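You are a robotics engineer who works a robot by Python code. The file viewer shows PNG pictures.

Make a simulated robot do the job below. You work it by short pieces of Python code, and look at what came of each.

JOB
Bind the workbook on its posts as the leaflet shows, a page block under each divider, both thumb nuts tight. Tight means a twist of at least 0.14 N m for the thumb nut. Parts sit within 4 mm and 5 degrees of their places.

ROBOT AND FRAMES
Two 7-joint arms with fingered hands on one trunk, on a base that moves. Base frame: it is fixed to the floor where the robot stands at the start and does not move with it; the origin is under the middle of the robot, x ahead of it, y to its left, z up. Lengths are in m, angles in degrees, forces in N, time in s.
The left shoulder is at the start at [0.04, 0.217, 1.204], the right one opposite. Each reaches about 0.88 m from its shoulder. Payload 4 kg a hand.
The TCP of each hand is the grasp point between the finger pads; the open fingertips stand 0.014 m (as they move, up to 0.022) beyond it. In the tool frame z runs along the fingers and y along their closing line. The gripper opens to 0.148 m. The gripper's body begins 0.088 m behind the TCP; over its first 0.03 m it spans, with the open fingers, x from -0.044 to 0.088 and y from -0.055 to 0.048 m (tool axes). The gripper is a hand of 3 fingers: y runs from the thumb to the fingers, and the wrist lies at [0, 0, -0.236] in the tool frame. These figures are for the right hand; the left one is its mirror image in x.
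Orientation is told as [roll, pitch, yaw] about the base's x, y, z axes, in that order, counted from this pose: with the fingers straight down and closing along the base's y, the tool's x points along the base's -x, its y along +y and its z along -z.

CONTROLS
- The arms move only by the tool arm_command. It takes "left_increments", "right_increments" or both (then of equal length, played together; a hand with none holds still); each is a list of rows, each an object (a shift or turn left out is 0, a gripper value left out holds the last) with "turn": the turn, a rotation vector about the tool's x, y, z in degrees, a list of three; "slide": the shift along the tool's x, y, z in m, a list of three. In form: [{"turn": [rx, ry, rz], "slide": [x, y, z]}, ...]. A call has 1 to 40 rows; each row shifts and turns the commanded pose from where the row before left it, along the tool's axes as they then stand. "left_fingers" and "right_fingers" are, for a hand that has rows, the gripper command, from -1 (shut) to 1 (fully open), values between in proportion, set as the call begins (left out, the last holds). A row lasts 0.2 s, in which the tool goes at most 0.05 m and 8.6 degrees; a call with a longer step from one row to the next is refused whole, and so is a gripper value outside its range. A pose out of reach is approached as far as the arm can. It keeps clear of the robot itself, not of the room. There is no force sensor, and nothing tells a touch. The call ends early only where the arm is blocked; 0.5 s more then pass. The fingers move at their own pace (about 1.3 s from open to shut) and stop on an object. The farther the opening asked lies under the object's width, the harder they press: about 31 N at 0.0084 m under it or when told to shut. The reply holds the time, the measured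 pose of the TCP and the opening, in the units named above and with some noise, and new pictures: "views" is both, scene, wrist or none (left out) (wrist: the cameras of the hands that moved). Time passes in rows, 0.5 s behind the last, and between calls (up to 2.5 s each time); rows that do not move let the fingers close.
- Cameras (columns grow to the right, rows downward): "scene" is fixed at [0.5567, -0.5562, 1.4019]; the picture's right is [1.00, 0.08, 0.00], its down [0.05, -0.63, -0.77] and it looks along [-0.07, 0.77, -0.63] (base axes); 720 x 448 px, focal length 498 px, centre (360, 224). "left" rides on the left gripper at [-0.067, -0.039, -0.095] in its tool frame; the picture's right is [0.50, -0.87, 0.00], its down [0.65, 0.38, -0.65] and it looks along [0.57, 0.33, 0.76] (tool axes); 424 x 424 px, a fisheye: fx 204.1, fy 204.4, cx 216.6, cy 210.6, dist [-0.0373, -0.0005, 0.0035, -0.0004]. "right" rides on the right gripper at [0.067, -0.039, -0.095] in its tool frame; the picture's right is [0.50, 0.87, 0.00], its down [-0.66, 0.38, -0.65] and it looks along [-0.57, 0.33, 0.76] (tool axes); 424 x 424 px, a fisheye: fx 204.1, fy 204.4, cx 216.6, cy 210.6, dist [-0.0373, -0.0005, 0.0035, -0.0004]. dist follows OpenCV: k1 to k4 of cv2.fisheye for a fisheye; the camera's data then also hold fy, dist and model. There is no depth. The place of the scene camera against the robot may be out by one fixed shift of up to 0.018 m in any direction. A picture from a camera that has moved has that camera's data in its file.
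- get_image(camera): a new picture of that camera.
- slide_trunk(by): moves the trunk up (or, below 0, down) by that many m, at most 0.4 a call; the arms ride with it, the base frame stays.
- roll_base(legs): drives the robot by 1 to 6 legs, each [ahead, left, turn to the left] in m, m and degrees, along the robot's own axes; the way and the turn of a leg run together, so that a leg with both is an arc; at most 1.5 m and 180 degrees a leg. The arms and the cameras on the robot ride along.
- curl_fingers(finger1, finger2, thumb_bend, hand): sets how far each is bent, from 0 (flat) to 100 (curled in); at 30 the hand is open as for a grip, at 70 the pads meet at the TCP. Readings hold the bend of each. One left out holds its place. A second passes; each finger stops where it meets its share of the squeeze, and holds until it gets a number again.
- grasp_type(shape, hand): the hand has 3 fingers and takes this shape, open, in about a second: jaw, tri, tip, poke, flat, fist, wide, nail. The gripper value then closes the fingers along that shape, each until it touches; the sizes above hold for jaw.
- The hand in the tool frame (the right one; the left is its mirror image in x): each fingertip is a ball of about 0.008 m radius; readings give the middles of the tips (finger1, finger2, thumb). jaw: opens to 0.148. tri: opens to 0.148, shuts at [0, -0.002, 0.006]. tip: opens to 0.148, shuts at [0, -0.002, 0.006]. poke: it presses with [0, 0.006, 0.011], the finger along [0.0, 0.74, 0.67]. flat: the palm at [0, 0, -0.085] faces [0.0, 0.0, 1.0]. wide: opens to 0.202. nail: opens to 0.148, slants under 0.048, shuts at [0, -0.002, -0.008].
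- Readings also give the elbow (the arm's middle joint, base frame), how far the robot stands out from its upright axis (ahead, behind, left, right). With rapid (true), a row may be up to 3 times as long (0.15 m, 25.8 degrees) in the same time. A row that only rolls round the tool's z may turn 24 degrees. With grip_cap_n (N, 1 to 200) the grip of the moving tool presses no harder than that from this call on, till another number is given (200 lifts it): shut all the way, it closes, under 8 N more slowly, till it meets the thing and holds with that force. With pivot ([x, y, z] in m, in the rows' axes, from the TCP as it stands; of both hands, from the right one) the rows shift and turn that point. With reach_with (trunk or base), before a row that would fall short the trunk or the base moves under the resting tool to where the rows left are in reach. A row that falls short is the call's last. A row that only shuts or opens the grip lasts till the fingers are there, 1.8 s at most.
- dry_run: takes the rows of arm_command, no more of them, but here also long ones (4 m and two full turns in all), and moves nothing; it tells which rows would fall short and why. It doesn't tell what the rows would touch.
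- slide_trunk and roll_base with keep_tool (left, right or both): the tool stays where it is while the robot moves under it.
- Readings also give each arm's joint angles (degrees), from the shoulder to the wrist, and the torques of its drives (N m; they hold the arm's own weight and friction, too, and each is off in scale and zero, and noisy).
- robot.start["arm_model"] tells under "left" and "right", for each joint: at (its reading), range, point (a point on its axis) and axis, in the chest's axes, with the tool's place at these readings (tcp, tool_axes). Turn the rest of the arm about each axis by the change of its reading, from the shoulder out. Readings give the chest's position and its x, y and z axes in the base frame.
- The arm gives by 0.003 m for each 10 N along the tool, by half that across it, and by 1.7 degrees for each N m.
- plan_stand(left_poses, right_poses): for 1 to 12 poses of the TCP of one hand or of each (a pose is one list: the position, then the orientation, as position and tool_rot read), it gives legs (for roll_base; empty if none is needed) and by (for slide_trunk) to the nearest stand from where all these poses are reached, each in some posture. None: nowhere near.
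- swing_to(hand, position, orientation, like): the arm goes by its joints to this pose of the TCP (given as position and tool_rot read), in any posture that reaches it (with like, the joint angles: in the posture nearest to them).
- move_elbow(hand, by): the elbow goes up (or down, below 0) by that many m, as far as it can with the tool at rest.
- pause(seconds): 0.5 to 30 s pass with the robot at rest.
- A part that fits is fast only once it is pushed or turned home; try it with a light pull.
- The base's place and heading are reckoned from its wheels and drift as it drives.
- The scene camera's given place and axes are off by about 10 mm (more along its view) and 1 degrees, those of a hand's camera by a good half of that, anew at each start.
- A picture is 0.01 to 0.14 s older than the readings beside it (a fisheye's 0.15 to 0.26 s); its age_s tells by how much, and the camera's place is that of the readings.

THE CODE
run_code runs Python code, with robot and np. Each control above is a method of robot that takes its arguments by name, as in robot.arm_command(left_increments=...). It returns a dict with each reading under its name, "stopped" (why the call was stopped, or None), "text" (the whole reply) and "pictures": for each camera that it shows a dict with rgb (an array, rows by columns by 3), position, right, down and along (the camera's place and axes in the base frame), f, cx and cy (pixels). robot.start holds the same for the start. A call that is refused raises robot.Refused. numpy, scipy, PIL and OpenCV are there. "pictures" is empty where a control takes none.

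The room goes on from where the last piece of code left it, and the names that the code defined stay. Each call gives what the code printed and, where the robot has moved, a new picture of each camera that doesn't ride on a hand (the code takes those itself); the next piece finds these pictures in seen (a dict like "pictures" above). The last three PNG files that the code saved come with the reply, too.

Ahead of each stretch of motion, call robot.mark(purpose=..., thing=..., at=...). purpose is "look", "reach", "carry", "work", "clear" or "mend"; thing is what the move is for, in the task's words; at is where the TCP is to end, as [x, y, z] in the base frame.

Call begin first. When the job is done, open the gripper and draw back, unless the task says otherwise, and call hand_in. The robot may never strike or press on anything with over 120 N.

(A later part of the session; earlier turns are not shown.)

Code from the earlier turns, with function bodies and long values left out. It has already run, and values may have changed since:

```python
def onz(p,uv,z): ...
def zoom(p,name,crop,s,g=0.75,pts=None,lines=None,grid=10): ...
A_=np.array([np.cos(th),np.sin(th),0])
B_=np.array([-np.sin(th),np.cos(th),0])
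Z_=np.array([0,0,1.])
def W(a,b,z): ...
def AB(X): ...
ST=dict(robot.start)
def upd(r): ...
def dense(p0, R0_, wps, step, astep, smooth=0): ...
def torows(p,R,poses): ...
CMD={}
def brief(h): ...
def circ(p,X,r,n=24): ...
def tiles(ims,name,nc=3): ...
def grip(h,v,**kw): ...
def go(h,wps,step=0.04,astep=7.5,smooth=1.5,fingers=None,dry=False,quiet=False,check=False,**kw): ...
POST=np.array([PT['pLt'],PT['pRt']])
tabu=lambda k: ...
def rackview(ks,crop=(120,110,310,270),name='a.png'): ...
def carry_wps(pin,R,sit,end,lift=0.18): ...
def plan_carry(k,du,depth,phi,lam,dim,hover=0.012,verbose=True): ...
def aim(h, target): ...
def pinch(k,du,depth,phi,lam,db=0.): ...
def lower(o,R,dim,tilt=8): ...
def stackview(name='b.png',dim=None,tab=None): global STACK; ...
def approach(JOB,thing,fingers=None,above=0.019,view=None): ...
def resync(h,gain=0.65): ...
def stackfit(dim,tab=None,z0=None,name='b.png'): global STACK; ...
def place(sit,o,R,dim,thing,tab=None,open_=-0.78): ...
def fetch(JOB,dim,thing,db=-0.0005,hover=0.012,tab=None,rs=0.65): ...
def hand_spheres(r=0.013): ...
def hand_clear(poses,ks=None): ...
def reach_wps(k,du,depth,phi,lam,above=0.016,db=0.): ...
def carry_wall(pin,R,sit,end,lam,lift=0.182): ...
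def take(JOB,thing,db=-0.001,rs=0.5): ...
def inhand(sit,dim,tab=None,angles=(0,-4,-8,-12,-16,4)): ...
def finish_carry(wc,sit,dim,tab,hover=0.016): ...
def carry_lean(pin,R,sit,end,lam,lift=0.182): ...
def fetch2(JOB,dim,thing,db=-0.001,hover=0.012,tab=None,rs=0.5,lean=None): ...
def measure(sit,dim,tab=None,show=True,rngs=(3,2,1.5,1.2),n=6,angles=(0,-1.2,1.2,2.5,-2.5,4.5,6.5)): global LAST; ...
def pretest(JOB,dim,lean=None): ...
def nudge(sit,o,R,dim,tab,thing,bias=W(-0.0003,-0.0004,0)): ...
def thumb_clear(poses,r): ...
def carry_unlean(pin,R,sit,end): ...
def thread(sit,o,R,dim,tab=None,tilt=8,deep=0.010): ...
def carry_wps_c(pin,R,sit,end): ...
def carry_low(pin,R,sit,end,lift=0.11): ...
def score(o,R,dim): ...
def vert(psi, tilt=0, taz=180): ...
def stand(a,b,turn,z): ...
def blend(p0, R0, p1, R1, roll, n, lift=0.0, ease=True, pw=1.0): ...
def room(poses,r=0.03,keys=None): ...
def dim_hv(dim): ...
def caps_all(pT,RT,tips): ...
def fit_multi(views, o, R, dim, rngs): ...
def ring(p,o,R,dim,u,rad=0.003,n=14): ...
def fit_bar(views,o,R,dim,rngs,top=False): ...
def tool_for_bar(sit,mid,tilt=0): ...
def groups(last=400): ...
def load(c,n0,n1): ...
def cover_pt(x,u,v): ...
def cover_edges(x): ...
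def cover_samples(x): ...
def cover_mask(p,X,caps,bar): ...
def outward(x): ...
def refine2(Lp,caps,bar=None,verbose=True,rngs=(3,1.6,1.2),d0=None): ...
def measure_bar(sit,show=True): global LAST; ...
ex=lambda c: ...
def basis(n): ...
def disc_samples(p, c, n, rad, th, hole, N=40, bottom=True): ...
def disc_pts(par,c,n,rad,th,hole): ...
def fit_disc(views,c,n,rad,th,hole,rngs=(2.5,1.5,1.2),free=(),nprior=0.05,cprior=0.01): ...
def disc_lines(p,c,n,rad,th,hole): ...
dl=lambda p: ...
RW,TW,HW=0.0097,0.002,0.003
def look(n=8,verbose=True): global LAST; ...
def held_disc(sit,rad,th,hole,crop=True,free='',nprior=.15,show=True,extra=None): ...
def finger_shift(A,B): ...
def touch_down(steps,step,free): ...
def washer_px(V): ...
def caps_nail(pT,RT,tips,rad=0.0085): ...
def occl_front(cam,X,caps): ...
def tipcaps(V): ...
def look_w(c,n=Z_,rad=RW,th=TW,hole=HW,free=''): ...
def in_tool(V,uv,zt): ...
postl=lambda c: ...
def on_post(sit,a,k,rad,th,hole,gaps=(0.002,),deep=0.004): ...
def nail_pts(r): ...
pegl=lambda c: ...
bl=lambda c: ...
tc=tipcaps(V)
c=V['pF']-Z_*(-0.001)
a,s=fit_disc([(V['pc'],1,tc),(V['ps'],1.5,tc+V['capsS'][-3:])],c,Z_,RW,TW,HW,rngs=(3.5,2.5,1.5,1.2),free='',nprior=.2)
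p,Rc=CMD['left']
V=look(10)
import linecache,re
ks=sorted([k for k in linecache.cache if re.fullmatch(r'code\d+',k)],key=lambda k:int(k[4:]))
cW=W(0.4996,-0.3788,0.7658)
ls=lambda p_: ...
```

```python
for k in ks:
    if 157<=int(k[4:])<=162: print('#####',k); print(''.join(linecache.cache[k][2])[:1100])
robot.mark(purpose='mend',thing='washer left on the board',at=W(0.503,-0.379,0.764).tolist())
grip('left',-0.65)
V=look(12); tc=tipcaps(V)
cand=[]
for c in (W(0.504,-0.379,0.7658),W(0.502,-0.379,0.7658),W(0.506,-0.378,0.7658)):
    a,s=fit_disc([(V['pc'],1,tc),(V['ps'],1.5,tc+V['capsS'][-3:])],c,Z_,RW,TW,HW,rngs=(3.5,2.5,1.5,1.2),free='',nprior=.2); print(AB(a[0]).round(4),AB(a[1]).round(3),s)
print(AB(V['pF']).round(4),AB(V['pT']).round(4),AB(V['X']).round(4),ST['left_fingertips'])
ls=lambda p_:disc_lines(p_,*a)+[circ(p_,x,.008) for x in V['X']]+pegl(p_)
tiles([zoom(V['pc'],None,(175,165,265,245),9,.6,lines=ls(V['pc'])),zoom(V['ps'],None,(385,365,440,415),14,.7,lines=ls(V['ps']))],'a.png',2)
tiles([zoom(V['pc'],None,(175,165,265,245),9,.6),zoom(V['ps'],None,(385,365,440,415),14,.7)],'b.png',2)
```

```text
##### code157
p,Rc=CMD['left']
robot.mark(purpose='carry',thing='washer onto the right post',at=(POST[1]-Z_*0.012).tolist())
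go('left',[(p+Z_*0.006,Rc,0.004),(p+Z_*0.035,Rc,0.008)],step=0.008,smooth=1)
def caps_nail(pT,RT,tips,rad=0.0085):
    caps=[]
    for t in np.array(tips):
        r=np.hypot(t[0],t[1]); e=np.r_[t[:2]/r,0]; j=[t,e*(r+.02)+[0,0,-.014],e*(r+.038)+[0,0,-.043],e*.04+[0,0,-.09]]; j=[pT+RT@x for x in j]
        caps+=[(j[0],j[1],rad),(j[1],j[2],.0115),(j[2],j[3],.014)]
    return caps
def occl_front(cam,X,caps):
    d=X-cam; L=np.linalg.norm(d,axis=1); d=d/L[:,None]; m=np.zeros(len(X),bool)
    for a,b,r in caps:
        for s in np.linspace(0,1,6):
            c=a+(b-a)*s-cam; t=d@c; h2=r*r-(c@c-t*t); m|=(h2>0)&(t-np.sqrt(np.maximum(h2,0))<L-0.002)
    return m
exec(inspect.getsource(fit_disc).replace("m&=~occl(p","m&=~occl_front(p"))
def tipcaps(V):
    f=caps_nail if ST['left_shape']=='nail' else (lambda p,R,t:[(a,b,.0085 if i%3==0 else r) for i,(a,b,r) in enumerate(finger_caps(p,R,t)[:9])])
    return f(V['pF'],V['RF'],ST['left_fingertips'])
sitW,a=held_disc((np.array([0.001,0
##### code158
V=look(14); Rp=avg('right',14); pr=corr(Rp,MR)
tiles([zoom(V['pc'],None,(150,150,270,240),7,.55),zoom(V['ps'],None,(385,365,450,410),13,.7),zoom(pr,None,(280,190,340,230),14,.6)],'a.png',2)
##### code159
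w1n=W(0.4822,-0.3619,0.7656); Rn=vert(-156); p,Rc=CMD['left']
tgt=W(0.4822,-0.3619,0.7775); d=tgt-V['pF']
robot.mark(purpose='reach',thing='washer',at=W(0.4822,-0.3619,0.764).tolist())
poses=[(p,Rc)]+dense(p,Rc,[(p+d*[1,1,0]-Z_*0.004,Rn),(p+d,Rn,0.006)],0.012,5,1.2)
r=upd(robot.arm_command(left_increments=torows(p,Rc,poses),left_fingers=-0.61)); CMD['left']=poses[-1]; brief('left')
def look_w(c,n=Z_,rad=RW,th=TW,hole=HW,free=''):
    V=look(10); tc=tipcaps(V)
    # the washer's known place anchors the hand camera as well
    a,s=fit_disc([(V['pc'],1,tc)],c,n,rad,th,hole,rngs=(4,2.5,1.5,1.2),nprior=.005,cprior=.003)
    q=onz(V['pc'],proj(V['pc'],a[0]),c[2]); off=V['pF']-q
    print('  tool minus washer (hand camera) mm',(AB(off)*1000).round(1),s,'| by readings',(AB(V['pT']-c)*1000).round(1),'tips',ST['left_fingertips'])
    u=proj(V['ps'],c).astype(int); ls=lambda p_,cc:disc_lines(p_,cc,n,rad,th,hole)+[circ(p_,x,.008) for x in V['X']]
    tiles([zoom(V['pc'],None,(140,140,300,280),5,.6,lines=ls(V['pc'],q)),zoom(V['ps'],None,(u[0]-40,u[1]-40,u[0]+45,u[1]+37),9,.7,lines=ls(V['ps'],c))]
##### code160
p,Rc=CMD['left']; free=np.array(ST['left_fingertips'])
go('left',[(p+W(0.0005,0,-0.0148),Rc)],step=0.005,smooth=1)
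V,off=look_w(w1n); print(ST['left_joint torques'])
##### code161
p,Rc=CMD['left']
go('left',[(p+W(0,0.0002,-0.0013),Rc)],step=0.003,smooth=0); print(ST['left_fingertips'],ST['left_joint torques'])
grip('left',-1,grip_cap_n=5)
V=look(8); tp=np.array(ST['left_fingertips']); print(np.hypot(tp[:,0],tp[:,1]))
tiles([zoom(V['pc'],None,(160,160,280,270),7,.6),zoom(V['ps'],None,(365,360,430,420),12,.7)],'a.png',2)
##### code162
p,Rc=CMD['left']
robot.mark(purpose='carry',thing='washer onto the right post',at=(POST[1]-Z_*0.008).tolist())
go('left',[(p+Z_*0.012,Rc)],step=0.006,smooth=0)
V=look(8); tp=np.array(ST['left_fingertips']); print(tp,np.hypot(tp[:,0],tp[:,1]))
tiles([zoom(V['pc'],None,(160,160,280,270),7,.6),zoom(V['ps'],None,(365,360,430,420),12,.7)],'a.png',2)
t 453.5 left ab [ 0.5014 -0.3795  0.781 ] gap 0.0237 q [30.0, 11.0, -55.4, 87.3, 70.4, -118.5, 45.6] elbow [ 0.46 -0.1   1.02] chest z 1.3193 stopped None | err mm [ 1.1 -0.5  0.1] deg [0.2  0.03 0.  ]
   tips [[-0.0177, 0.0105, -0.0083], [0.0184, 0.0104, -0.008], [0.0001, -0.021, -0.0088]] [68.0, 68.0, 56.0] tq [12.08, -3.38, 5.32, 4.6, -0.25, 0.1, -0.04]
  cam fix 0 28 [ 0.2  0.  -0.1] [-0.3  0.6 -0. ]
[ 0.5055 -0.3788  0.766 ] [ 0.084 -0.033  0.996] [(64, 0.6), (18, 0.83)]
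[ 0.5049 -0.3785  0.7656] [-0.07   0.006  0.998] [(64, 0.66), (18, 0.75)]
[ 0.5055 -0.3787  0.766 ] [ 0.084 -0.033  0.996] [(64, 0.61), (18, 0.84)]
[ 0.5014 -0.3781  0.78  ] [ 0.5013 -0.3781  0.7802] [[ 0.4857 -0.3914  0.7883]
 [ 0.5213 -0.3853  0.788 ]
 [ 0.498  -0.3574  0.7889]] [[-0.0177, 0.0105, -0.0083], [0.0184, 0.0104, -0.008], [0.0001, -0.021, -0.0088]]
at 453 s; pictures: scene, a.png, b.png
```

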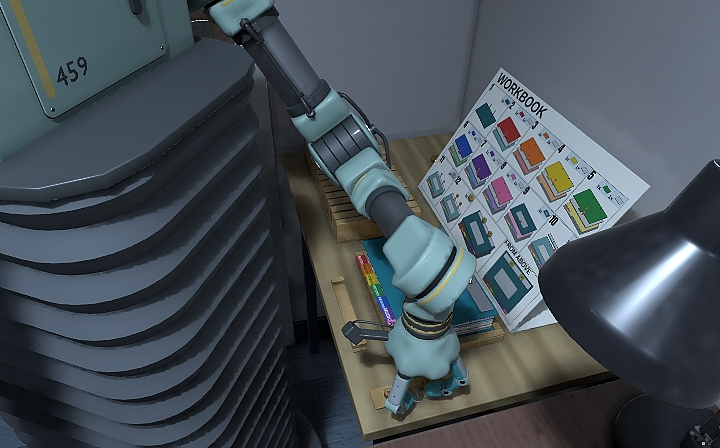

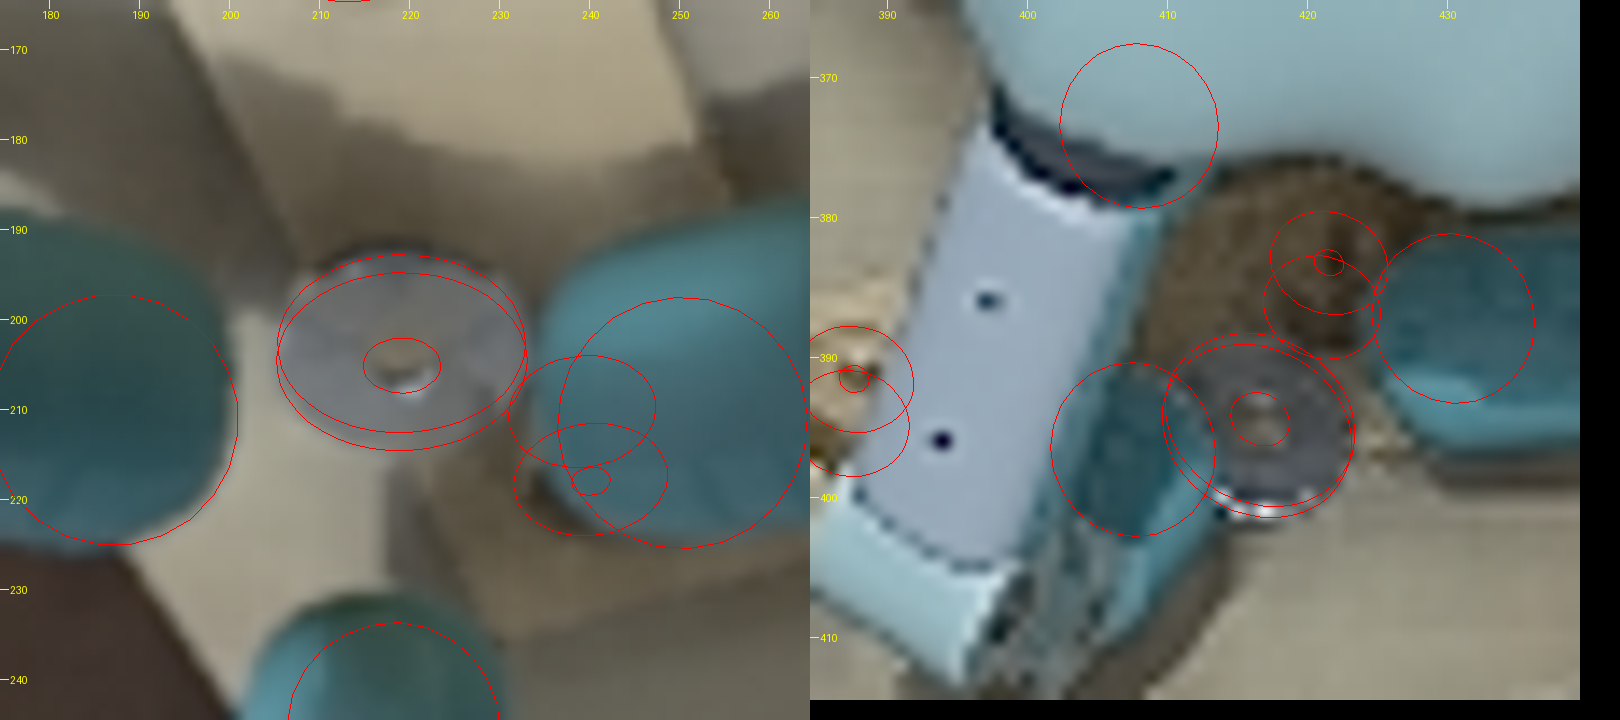

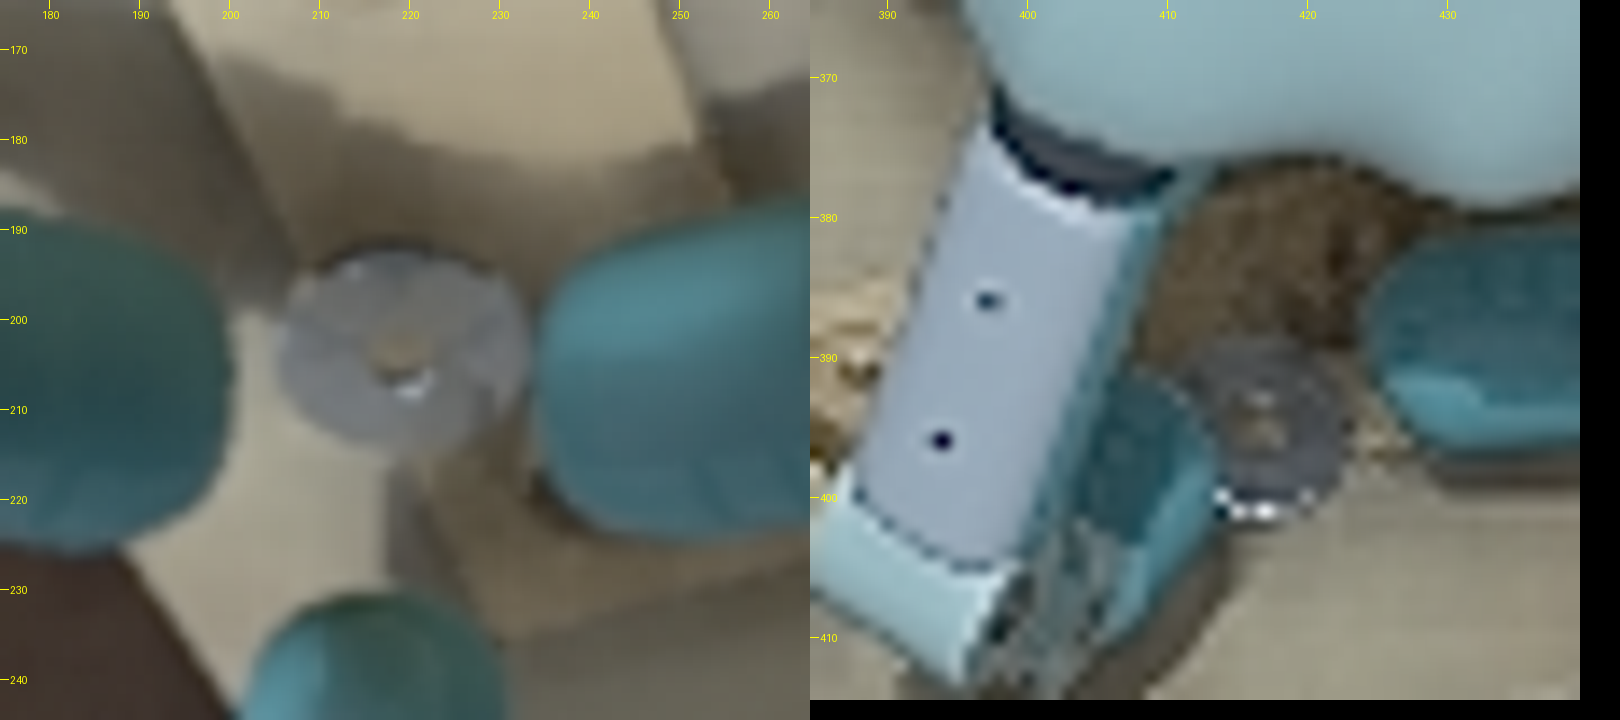

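```python
cW=W(0.5052,-0.3787,0.7657); R3_=vert(-78.5)
robot.mark(purpose='mend',thing='washer, slid to the middle of the board',at=W(0.485,-0.371,0.7645).tolist())
p,Rc=CMD['left']; off0=p-(V['pF']+V['pT'])/2; print(AB(off0)*1000)
T0=W(0.5047,-0.3791,0.7646)
go('left',[(T0+off0+Z_*0.008,R3_,0.006),(T0+off0*[1,1,0.5],R3_,0.003)],smooth=1)
V,off=look_w(cW); print(AB(V['pF']).round(4),AB(V['pT']).round(4),AB(V['X']).round(4),ST['left_joint torques'])
```

```text
[-1.0364 -0.8159  0.7899]
t 455.1 left ab [ 0.5048 -0.381   0.7649] gap 0.0241 q [29.7, 10.3, -55.5, 83.6, 67.5, -114.4, 43.5] elbow [ 0.46 -0.1   1.01] chest z 1.3193 stopped None | err mm [ 1.2 -1.1 -0.1] deg [ 0.31 -0.04 -0.2 ]
  cam fix 0 24 [0.2 0.  0. ] [-0.4  0.3  0.1]
  tool minus washer (hand camera) mm [-0.9 -0.7 -0.7] [(64, 0.68)] | by readings [-0.2 -0.3 -0.7] tips [[-0.0177, 0.0105, -0.0083], [0.0184, 0.0104, -0.008], [0.0001, -0.021, -0.0088]]
[ 0.5051 -0.379   0.765 ] [ 0.505 -0.379  0.765] [[ 0.4898 -0.3928  0.7732]
 [ 0.5252 -0.3857  0.7729]
 [ 0.5012 -0.3585  0.7739]] [11.81, -3.82, 4.93, 4.44, -0.33, 0.19, -0.08]
at 455 s; pictures: scene, a.png
```

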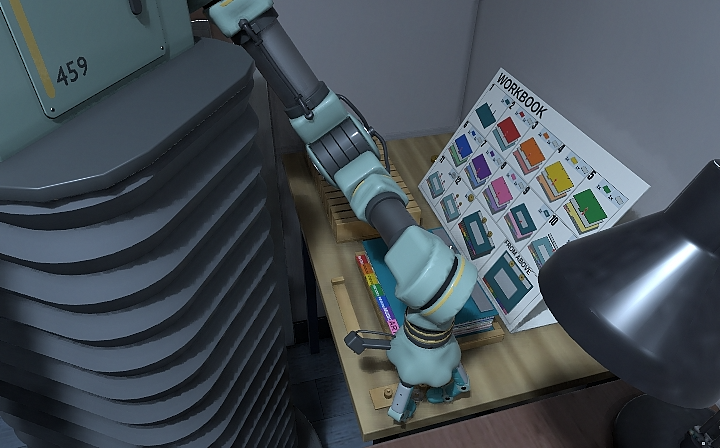

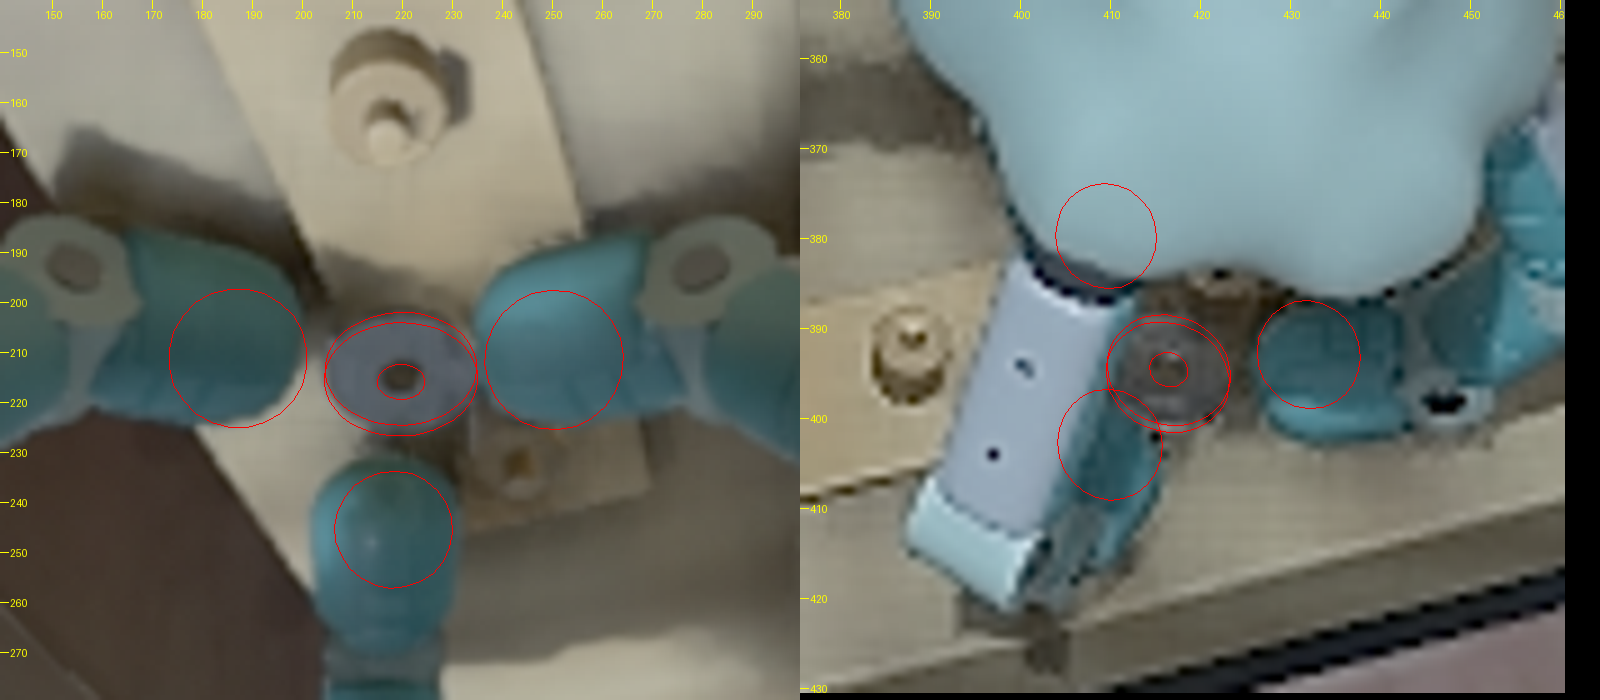

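```python
p,Rc=CMD['left']; P0=(V['pF']+V['pT'])/2
dz=-0.0008
poses=[(p+Z_*dz,Rc)]*3+dense(p+Z_*dz,Rc,[(p+W(0.497,-0.3782,0.765+dz)-P0,vert(-79)),(p+W(0.4845,-0.3712,0.765+dz)-P0,vert(-80))],0.0025,5,1)
r=upd(robot.arm_command(left_increments=torows(p,Rc,poses),left_fingers=-0.784)); CMD['left']=poses[-1]; brief('left')
V,off=look_w(W(0.486,-0.372,0.7657)); print(AB(V['pF']).round(4),AB(V['pT']).round(4),AB(V['X']).round(4),ST['left_joint torques'])
tiles([zoom(V['pc'],None,(175,175,265,255),9,.6),zoom(V['ps'],None,(375,365,430,415),14,.7)],'b.png',2)
```

```text
t 458.4 left ab [ 0.485  -0.3731  0.7647] gap 0.0161 q [27.5, 11.2, -56.4, 88.1, 67.3, -115.8, 45.8] elbow [ 0.45 -0.09  1.  ] chest z 1.3193 stopped None | err mm [ 1.9 -0.9  0.5] deg [-0.12  0.08  0.2 ]
  cam fix 0 28 [0.2 0.8 0.5] [-0.2  1.1  0.9]
  tool minus washer (hand camera) mm [-2.   0.4 -1.1] [(40, 0.39)] | by readings [-1.8 -0.9 -1.5] tips [[-0.0139, 0.0084, -0.0081], [0.0138, 0.008, -0.0079], [0.0, -0.0156, -0.0077]]
[ 0.4843 -0.3721  0.7646] [ 0.4842 -0.3729  0.7642] [[ 0.4721 -0.3828  0.7728]
 [ 0.4993 -0.3775  0.7725]
 [ 0.4815 -0.3567  0.7723]] [10.21, -2.77, 4.79, 4.05, -0.26, 0.21, -0.08]
at 459 s; pictures: scene, a.png, b.png
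```

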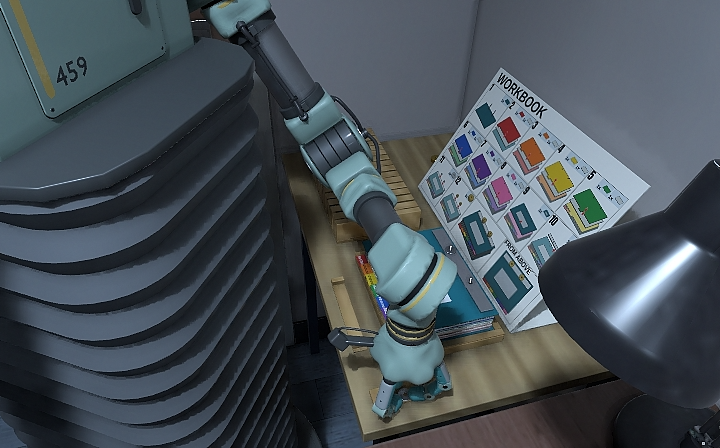

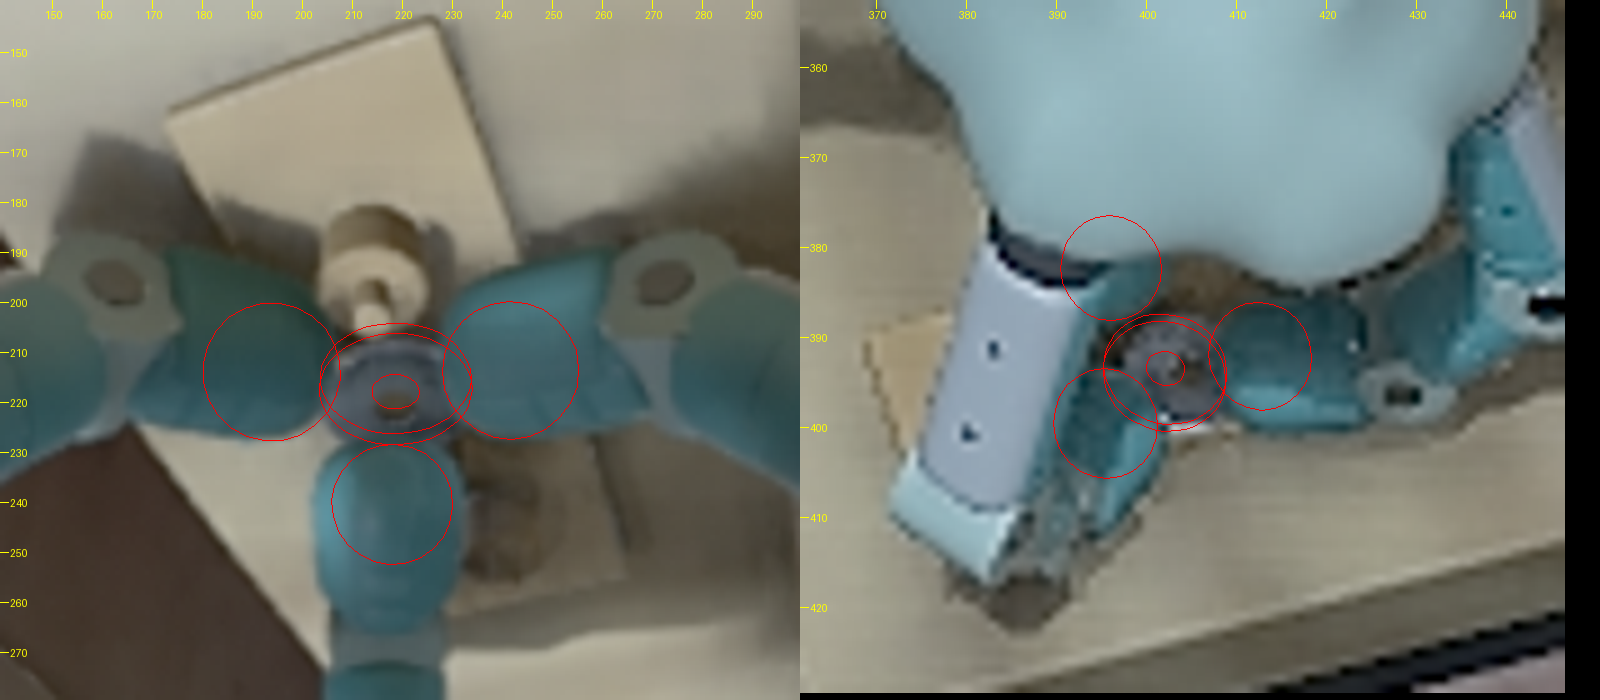

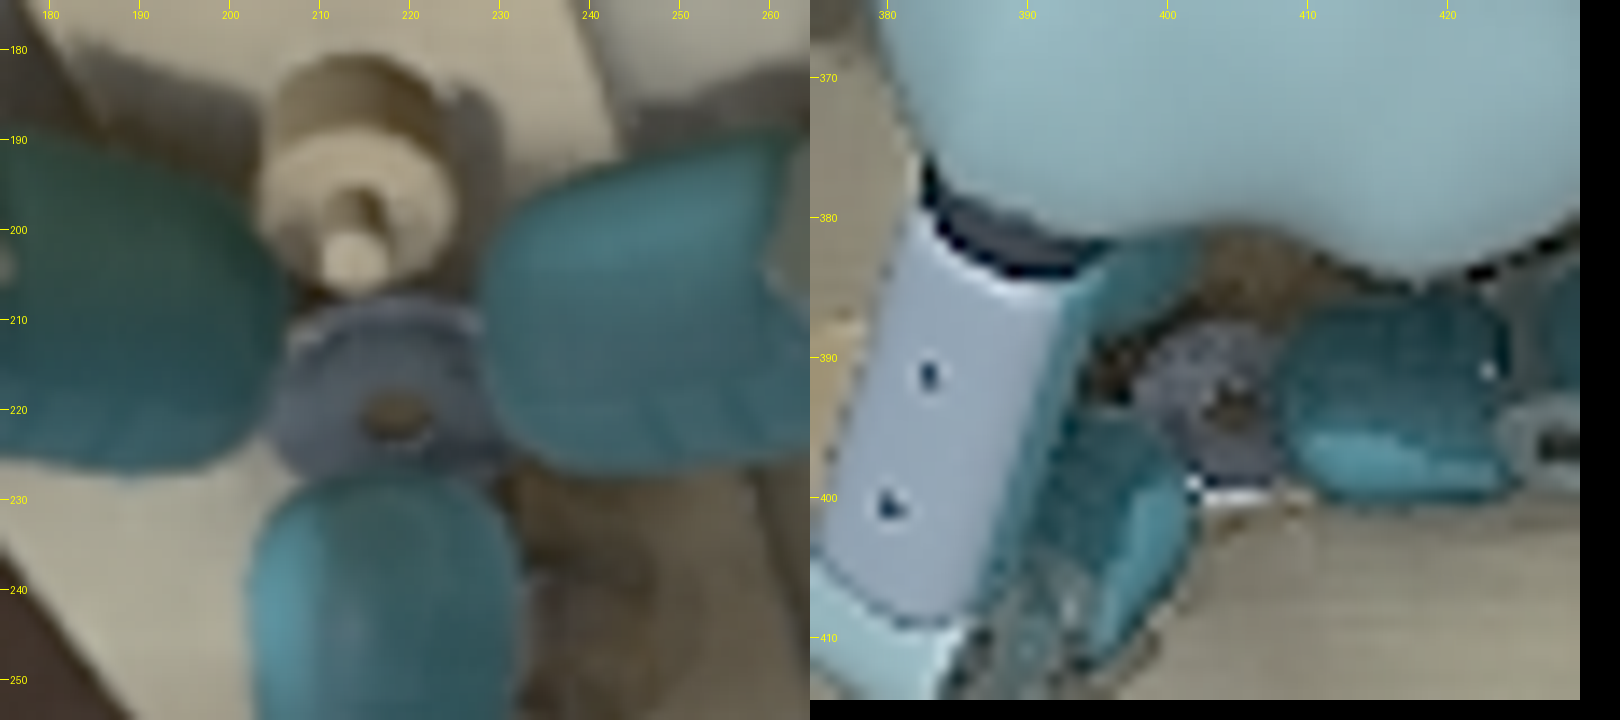

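```python
q=onz(V['pc'],np.array((218.3,220.6)),0.7657); print(AB(q).round(4),AB(V['pF']).round(4))
robot.mark(purpose='reach',thing='washer',at=W(0.487,-0.372,0.763).tolist())
p,Rc=CMD['left']; d=(q-V['pF'])*[1,1,0]-A_*0.0006+B_*0.0013; print(AB(d)*1000)
poses=[(p,Rc),(p+d*0.5,Rc),(p+d,Rc),(p+d-Z_*0.0008,Rc),(p+d-Z_*0.002,Rc)]
r=upd(robot.arm_command(left_increments=torows(p,Rc,poses),left_fingers=-0.715)); CMD['left']=poses[-1]; brief('left')
V,off=look_w(q); print(AB(CMD['left'][0]).round(4),AB(V['pF']).round(4),AB(V['pT']).round(4),AB(V['X']).round(4),ST['left_joint torques'])
tiles([zoom(V['pc'],None,(175,175,265,255),9,.6),zoom(V['ps'],None,(375,365,430,415),14,.7)],'b.png',2)
```

```text
[ 0.4884 -0.3735  0.7657] [ 0.4843 -0.3721  0.7646]
[ 3.5443 -0.071   0.    ]
t 460.0 left ab [ 0.4879 -0.3715  0.764 ] gap 0.0213 q [27.7, 11.4, -56.3, 87.4, 67.1, -115.2, 45.0] elbow [ 0.46 -0.09  1.01] chest z 1.3194 stopped None | err mm [1.2 0.7 1.8] deg [-0.02  0.1   0.2 ]
  cam fix 0 27 [0.2 0.5 0.4] [-0.1  1.   0.5]
  tool minus washer (hand camera) mm [-1.6  1.7 -2.4] [(57, 0.61)] | by readings [-0.3  2.1 -2.7] tips [[-0.0166, 0.0088, -0.008], [0.0162, 0.0101, -0.0077], [0.0003, -0.0187, -0.0079]]
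[ 0.4866 -0.3722  0.7622] [ 0.4883 -0.3708  0.7633] [ 0.4881 -0.3714  0.763 ] [[ 0.4735 -0.3824  0.7713]
 [ 0.506  -0.3779  0.771 ]
 [ 0.4853 -0.3523  0.7711]] [11.12, -3.82, 4.8, 4.16, -0.29, 0.24, -0.07]
at 460 s; pictures: scene, a.png, b.png
```

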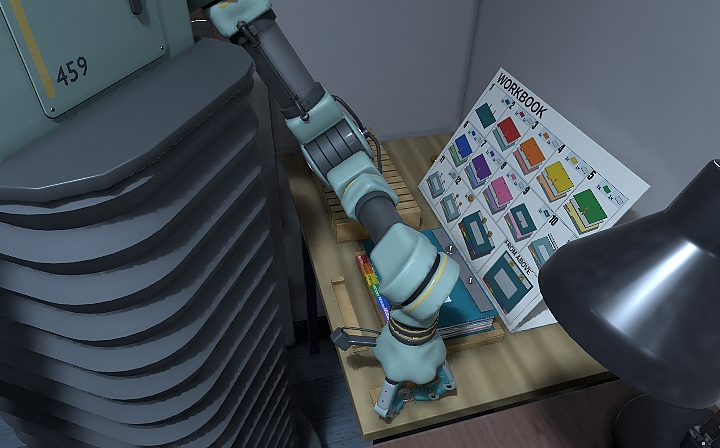

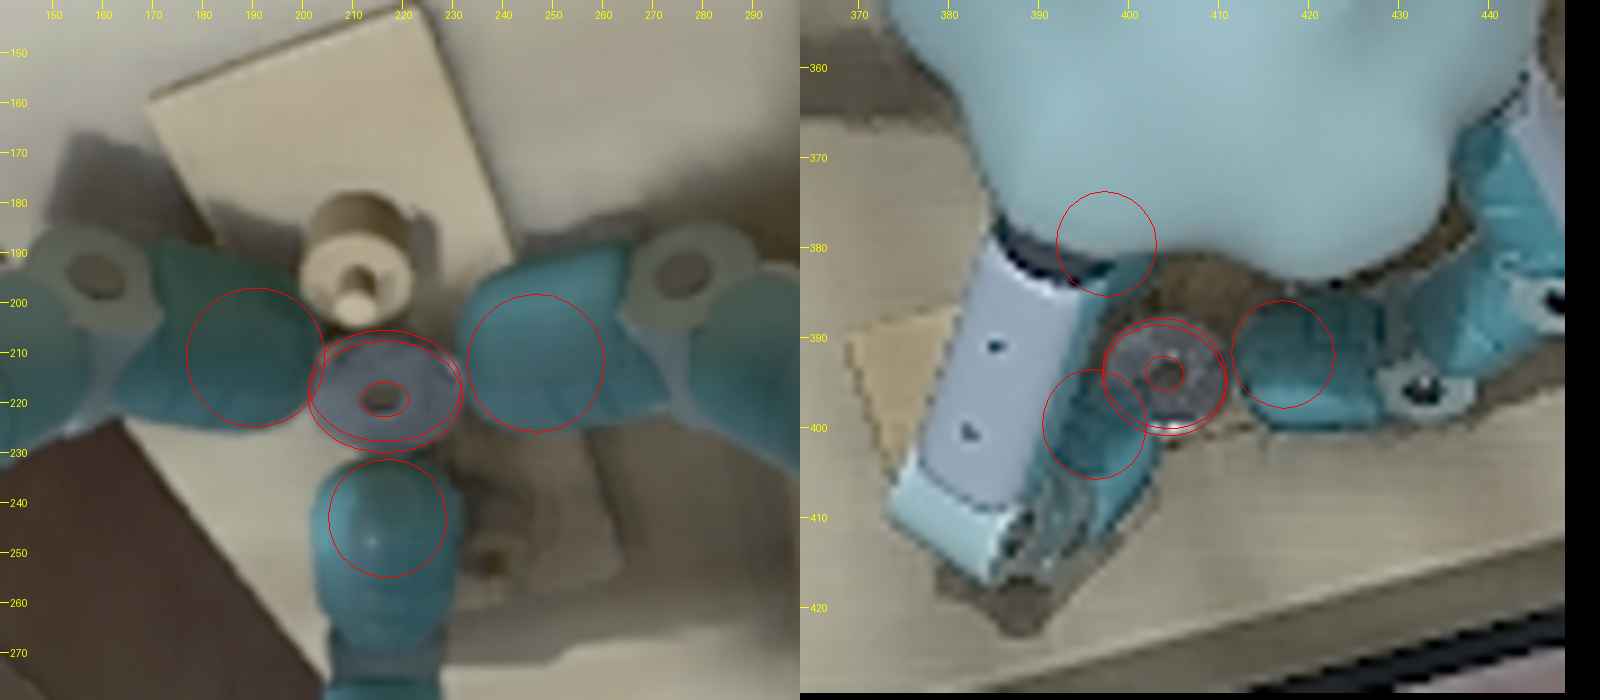

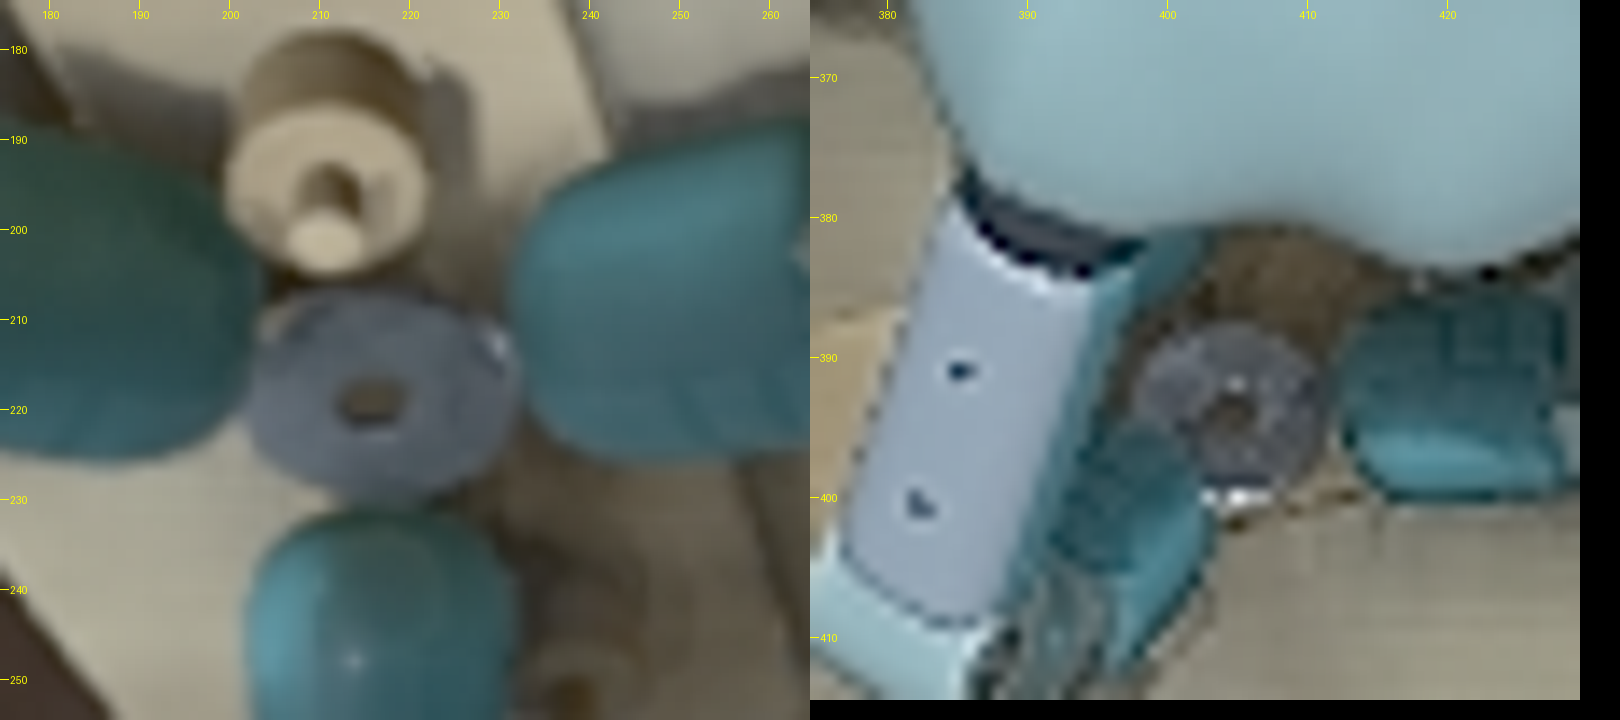

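```python
Lb=V['L']; Sb=V['S']
p,Rc=CMD['left']
go('left',[(p-Z_*0.0013,Rc)],step=0.003,smooth=0); print(ST['left_fingertips'],ST['left_joint torques'])
V,off=look_w(q); print(AB(CMD['left'][0]).round(4),AB(V['pF']).round(4),AB(V['pT']).round(4))
import cv2
def shift(Pa,Pb,box):
    x0,y0,x1,y1=box; f=lambda P:cv2.cvtColor(np.asarray(P['rgb'],np.float32),cv2.COLOR_RGB2GRAY)
    A,B=f(Pa),f(Pb); w=np.array([[1,0,x0],[0,1,y0]],np.float32)
    cc,w=cv2.findTransformECC(A[y0:y1,x0:x1].copy(),B,w,cv2.MOTION_TRANSLATION,(3,100,1e-6),None,1)
    return np.round([w[0,2]-x0,w[1,2]-y0,cc],2)
print(shift(Lb,V['L'],(203,172,226,204)),shift(Lb,V['L'],(165,135,235,172)),shift(Lb,V['L'],(207,209,228,228)),shift(Sb,V['S'],(375,395,400,420)))
```

```text
t 460.6 left ab [ 0.4879 -0.3716  0.7636] gap 0.0218 q [27.7, 11.3, -56.3, 87.3, 67.0, -115.0, 44.8] elbow [ 0.46 -0.09  1.01] chest z 1.3205 stopped None | err mm [1.3 0.6 2.7] deg [-0.1  -0.02  0.2 ]
[[-0.0166, 0.0088, -0.008], [0.0162, 0.0089, -0.0078], [0.0003, -0.0187, -0.0079]] [10.19, -3.16, 4.46, 3.82, -0.21, 0.37, -0.1]
  cam fix 0 27 [0.3 0.3 0.3] [-0.1  0.8  0.2]
  tool minus washer (hand camera) mm [-1.   1.4 -2.8] [(56, 0.69)] | by readings [-0.2  1.9 -3.1] tips [[-0.0166, 0.0088, -0.008], [0.0162, 0.0089, -0.0078], [0.0003, -0.0187, -0.0079]]
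[ 0.4866 -0.3722  0.7609] [ 0.4885 -0.3713  0.7629] [ 0.4882 -0.3715  0.7626]
[ 0.12 -0.65  0.98] [-0.04 -1.1   0.98] [-0.11 -0.36  0.93] [0.14 0.32 0.97]
at 461 s; pictures: scene, a.png
```

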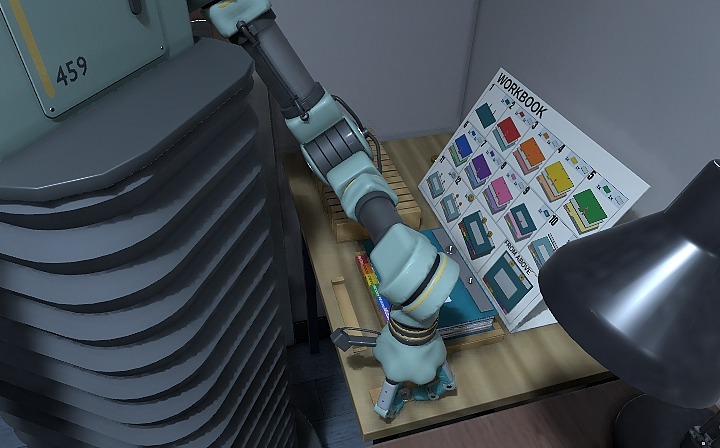

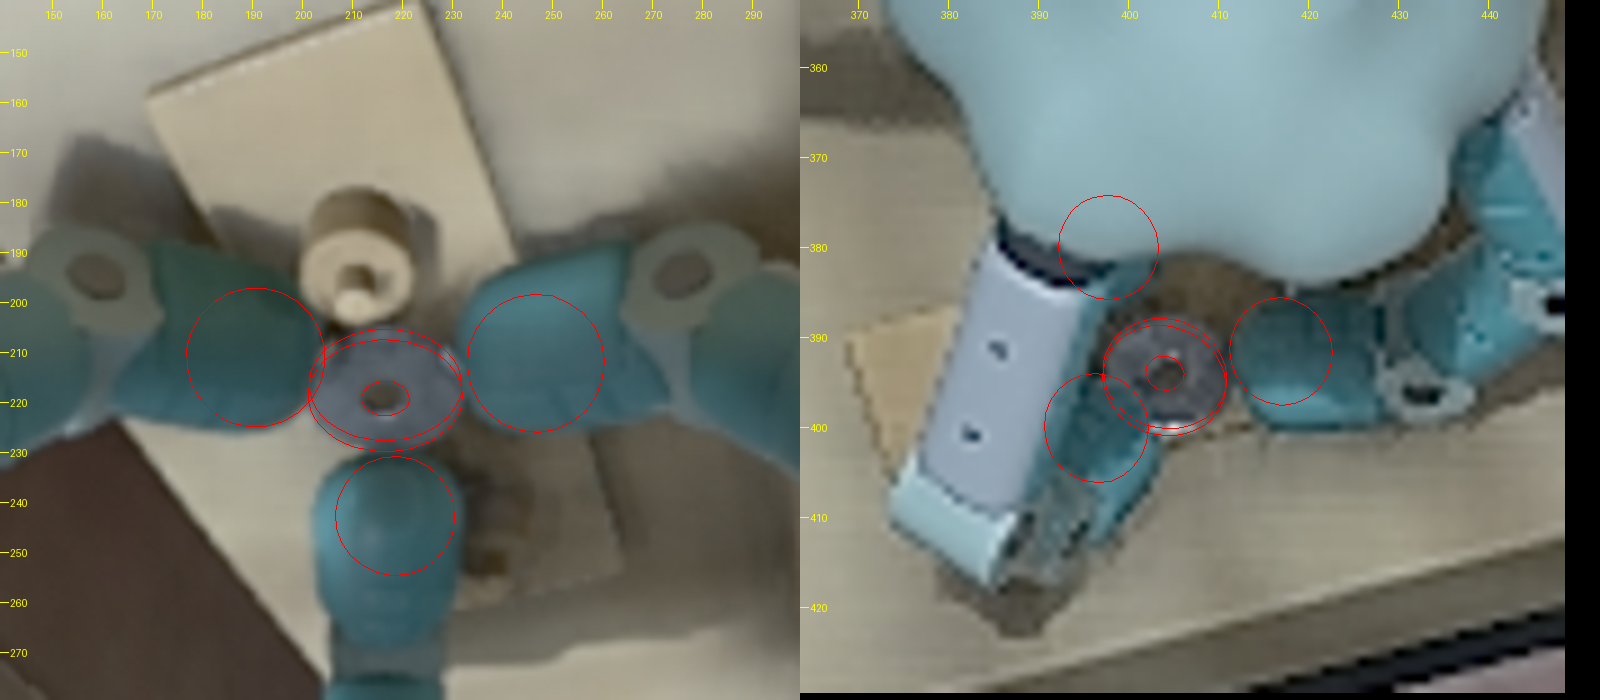

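```python
grip('left',-1,grip_cap_n=5)
V=look(10); tp=np.array(ST['left_fingertips']); print(np.hypot(tp[:,0],tp[:,1]),AB(V['pF']).round(4),AB(V['pT']).round(4))
tiles([zoom(V['pc'],None,(175,175,265,255),9,.6),zoom(V['ps'],None,(375,365,430,415),14,.7)],'b.png',2)
```

```text
t 461.5 left ab [ 0.4895 -0.372   0.7617] gap 0.0157 q [27.7, 11.3, -56.3, 87.2, 66.9, -114.8, 44.7] elbow [ 0.46 -0.09  1.01] chest z 1.3204 stopped None | err mm [2.8 0.1 0.8] deg [-0.12  0.08  0.2 ]
   tips [[-0.0127, 0.007, -0.0083], [0.0129, 0.007, -0.0096], [-0.0002, -0.0148, -0.0099]] [72.0, 72.0, 59.0] tq [9.8, -2.2, 4.48, 3.85, -0.33, 0.18, -0.07]
  cam fix 0 27 [0.2 1.3 1.5] [0.4 0.4 1.2]
[0.0145 0.0147 0.0148] [ 0.489  -0.3712  0.763 ] [ 0.4888 -0.3726  0.7616]
at 462 s; pictures: scene, b.png
```

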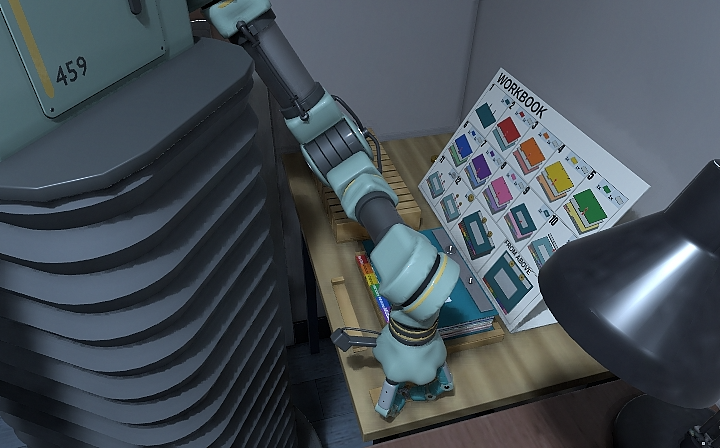

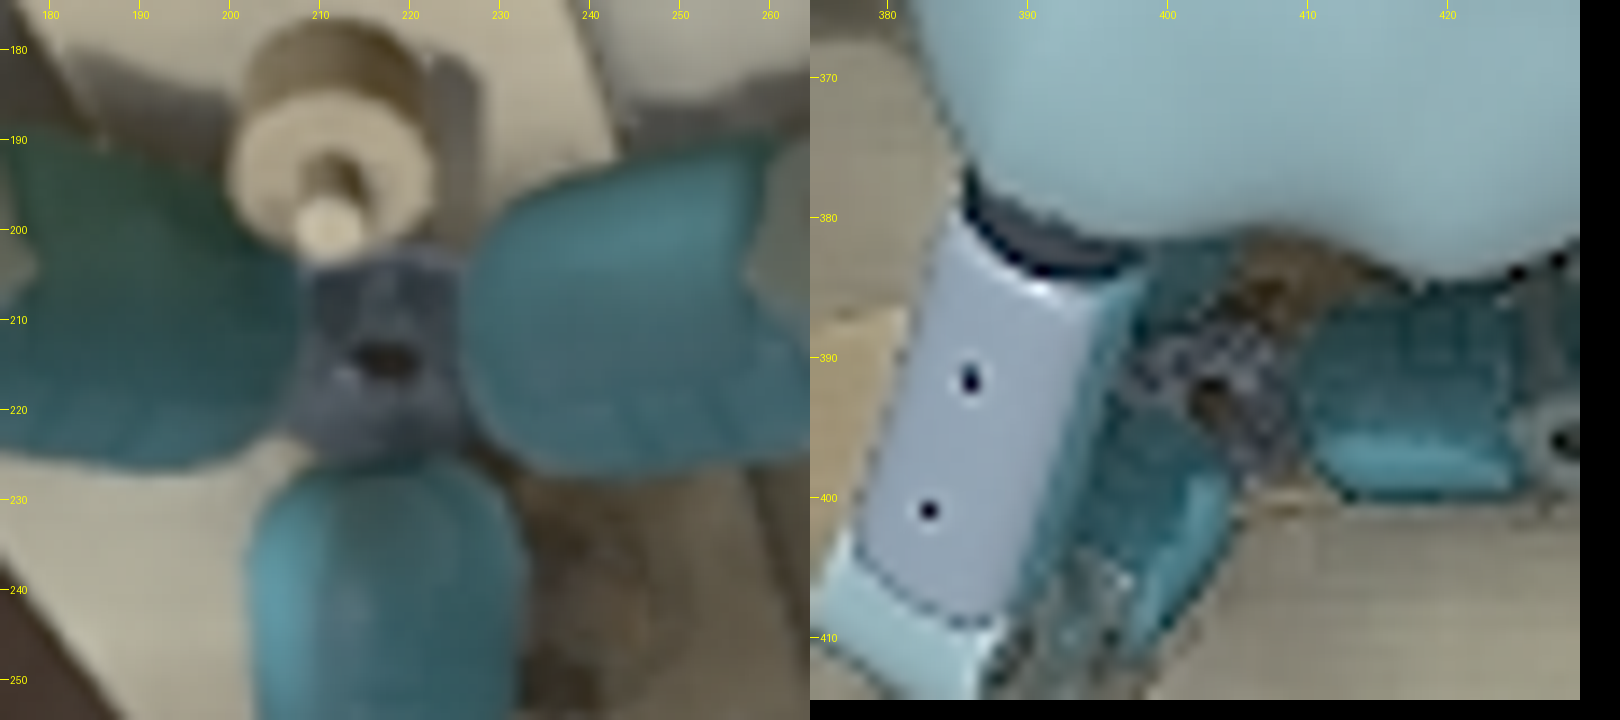

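```python
robot.mark(purpose='carry',thing='washer onto the right post',at=(POST[1]-Z_*0.0095).tolist())
p,Rc=CMD['left']
go('left',[(p+Z_*0.012,Rc)],step=0.006,smooth=0)
V=look(10); tp=np.array(ST['left_fingertips']); print(tp,np.hypot(tp[:,0],tp[:,1]),AB(V['pF']).round(4))
tiles([zoom(V['pc'],None,(175,175,265,255),9,.6),zoom(V['ps'],None,(375,365,430,415),14,.7)],'b.png',2)
```

```text
t 462.4 left ab [ 0.4882 -0.3712  0.7733] gap 0.0158 q [27.5, 11.3, -55.1, 89.0, 68.4, -118.0, 46.3] elbow [ 0.45 -0.09  1.01] chest z 1.3206 stopped None | err mm [1.6 1.  0.4] deg [-0.02  0.1   0.2 ]
  cam fix 0 26 [-0.4 -1.9 -1. ] [-0.  -1.7 -2.1]
[[-0.0127  0.007  -0.0083]
 [ 0.0129  0.007  -0.0096]
 [-0.0002 -0.0148 -0.0099]] [0.0145 0.0147 0.0148] [ 0.4878 -0.3736  0.7716]
at 462 s; pictures: scene, b.png
```

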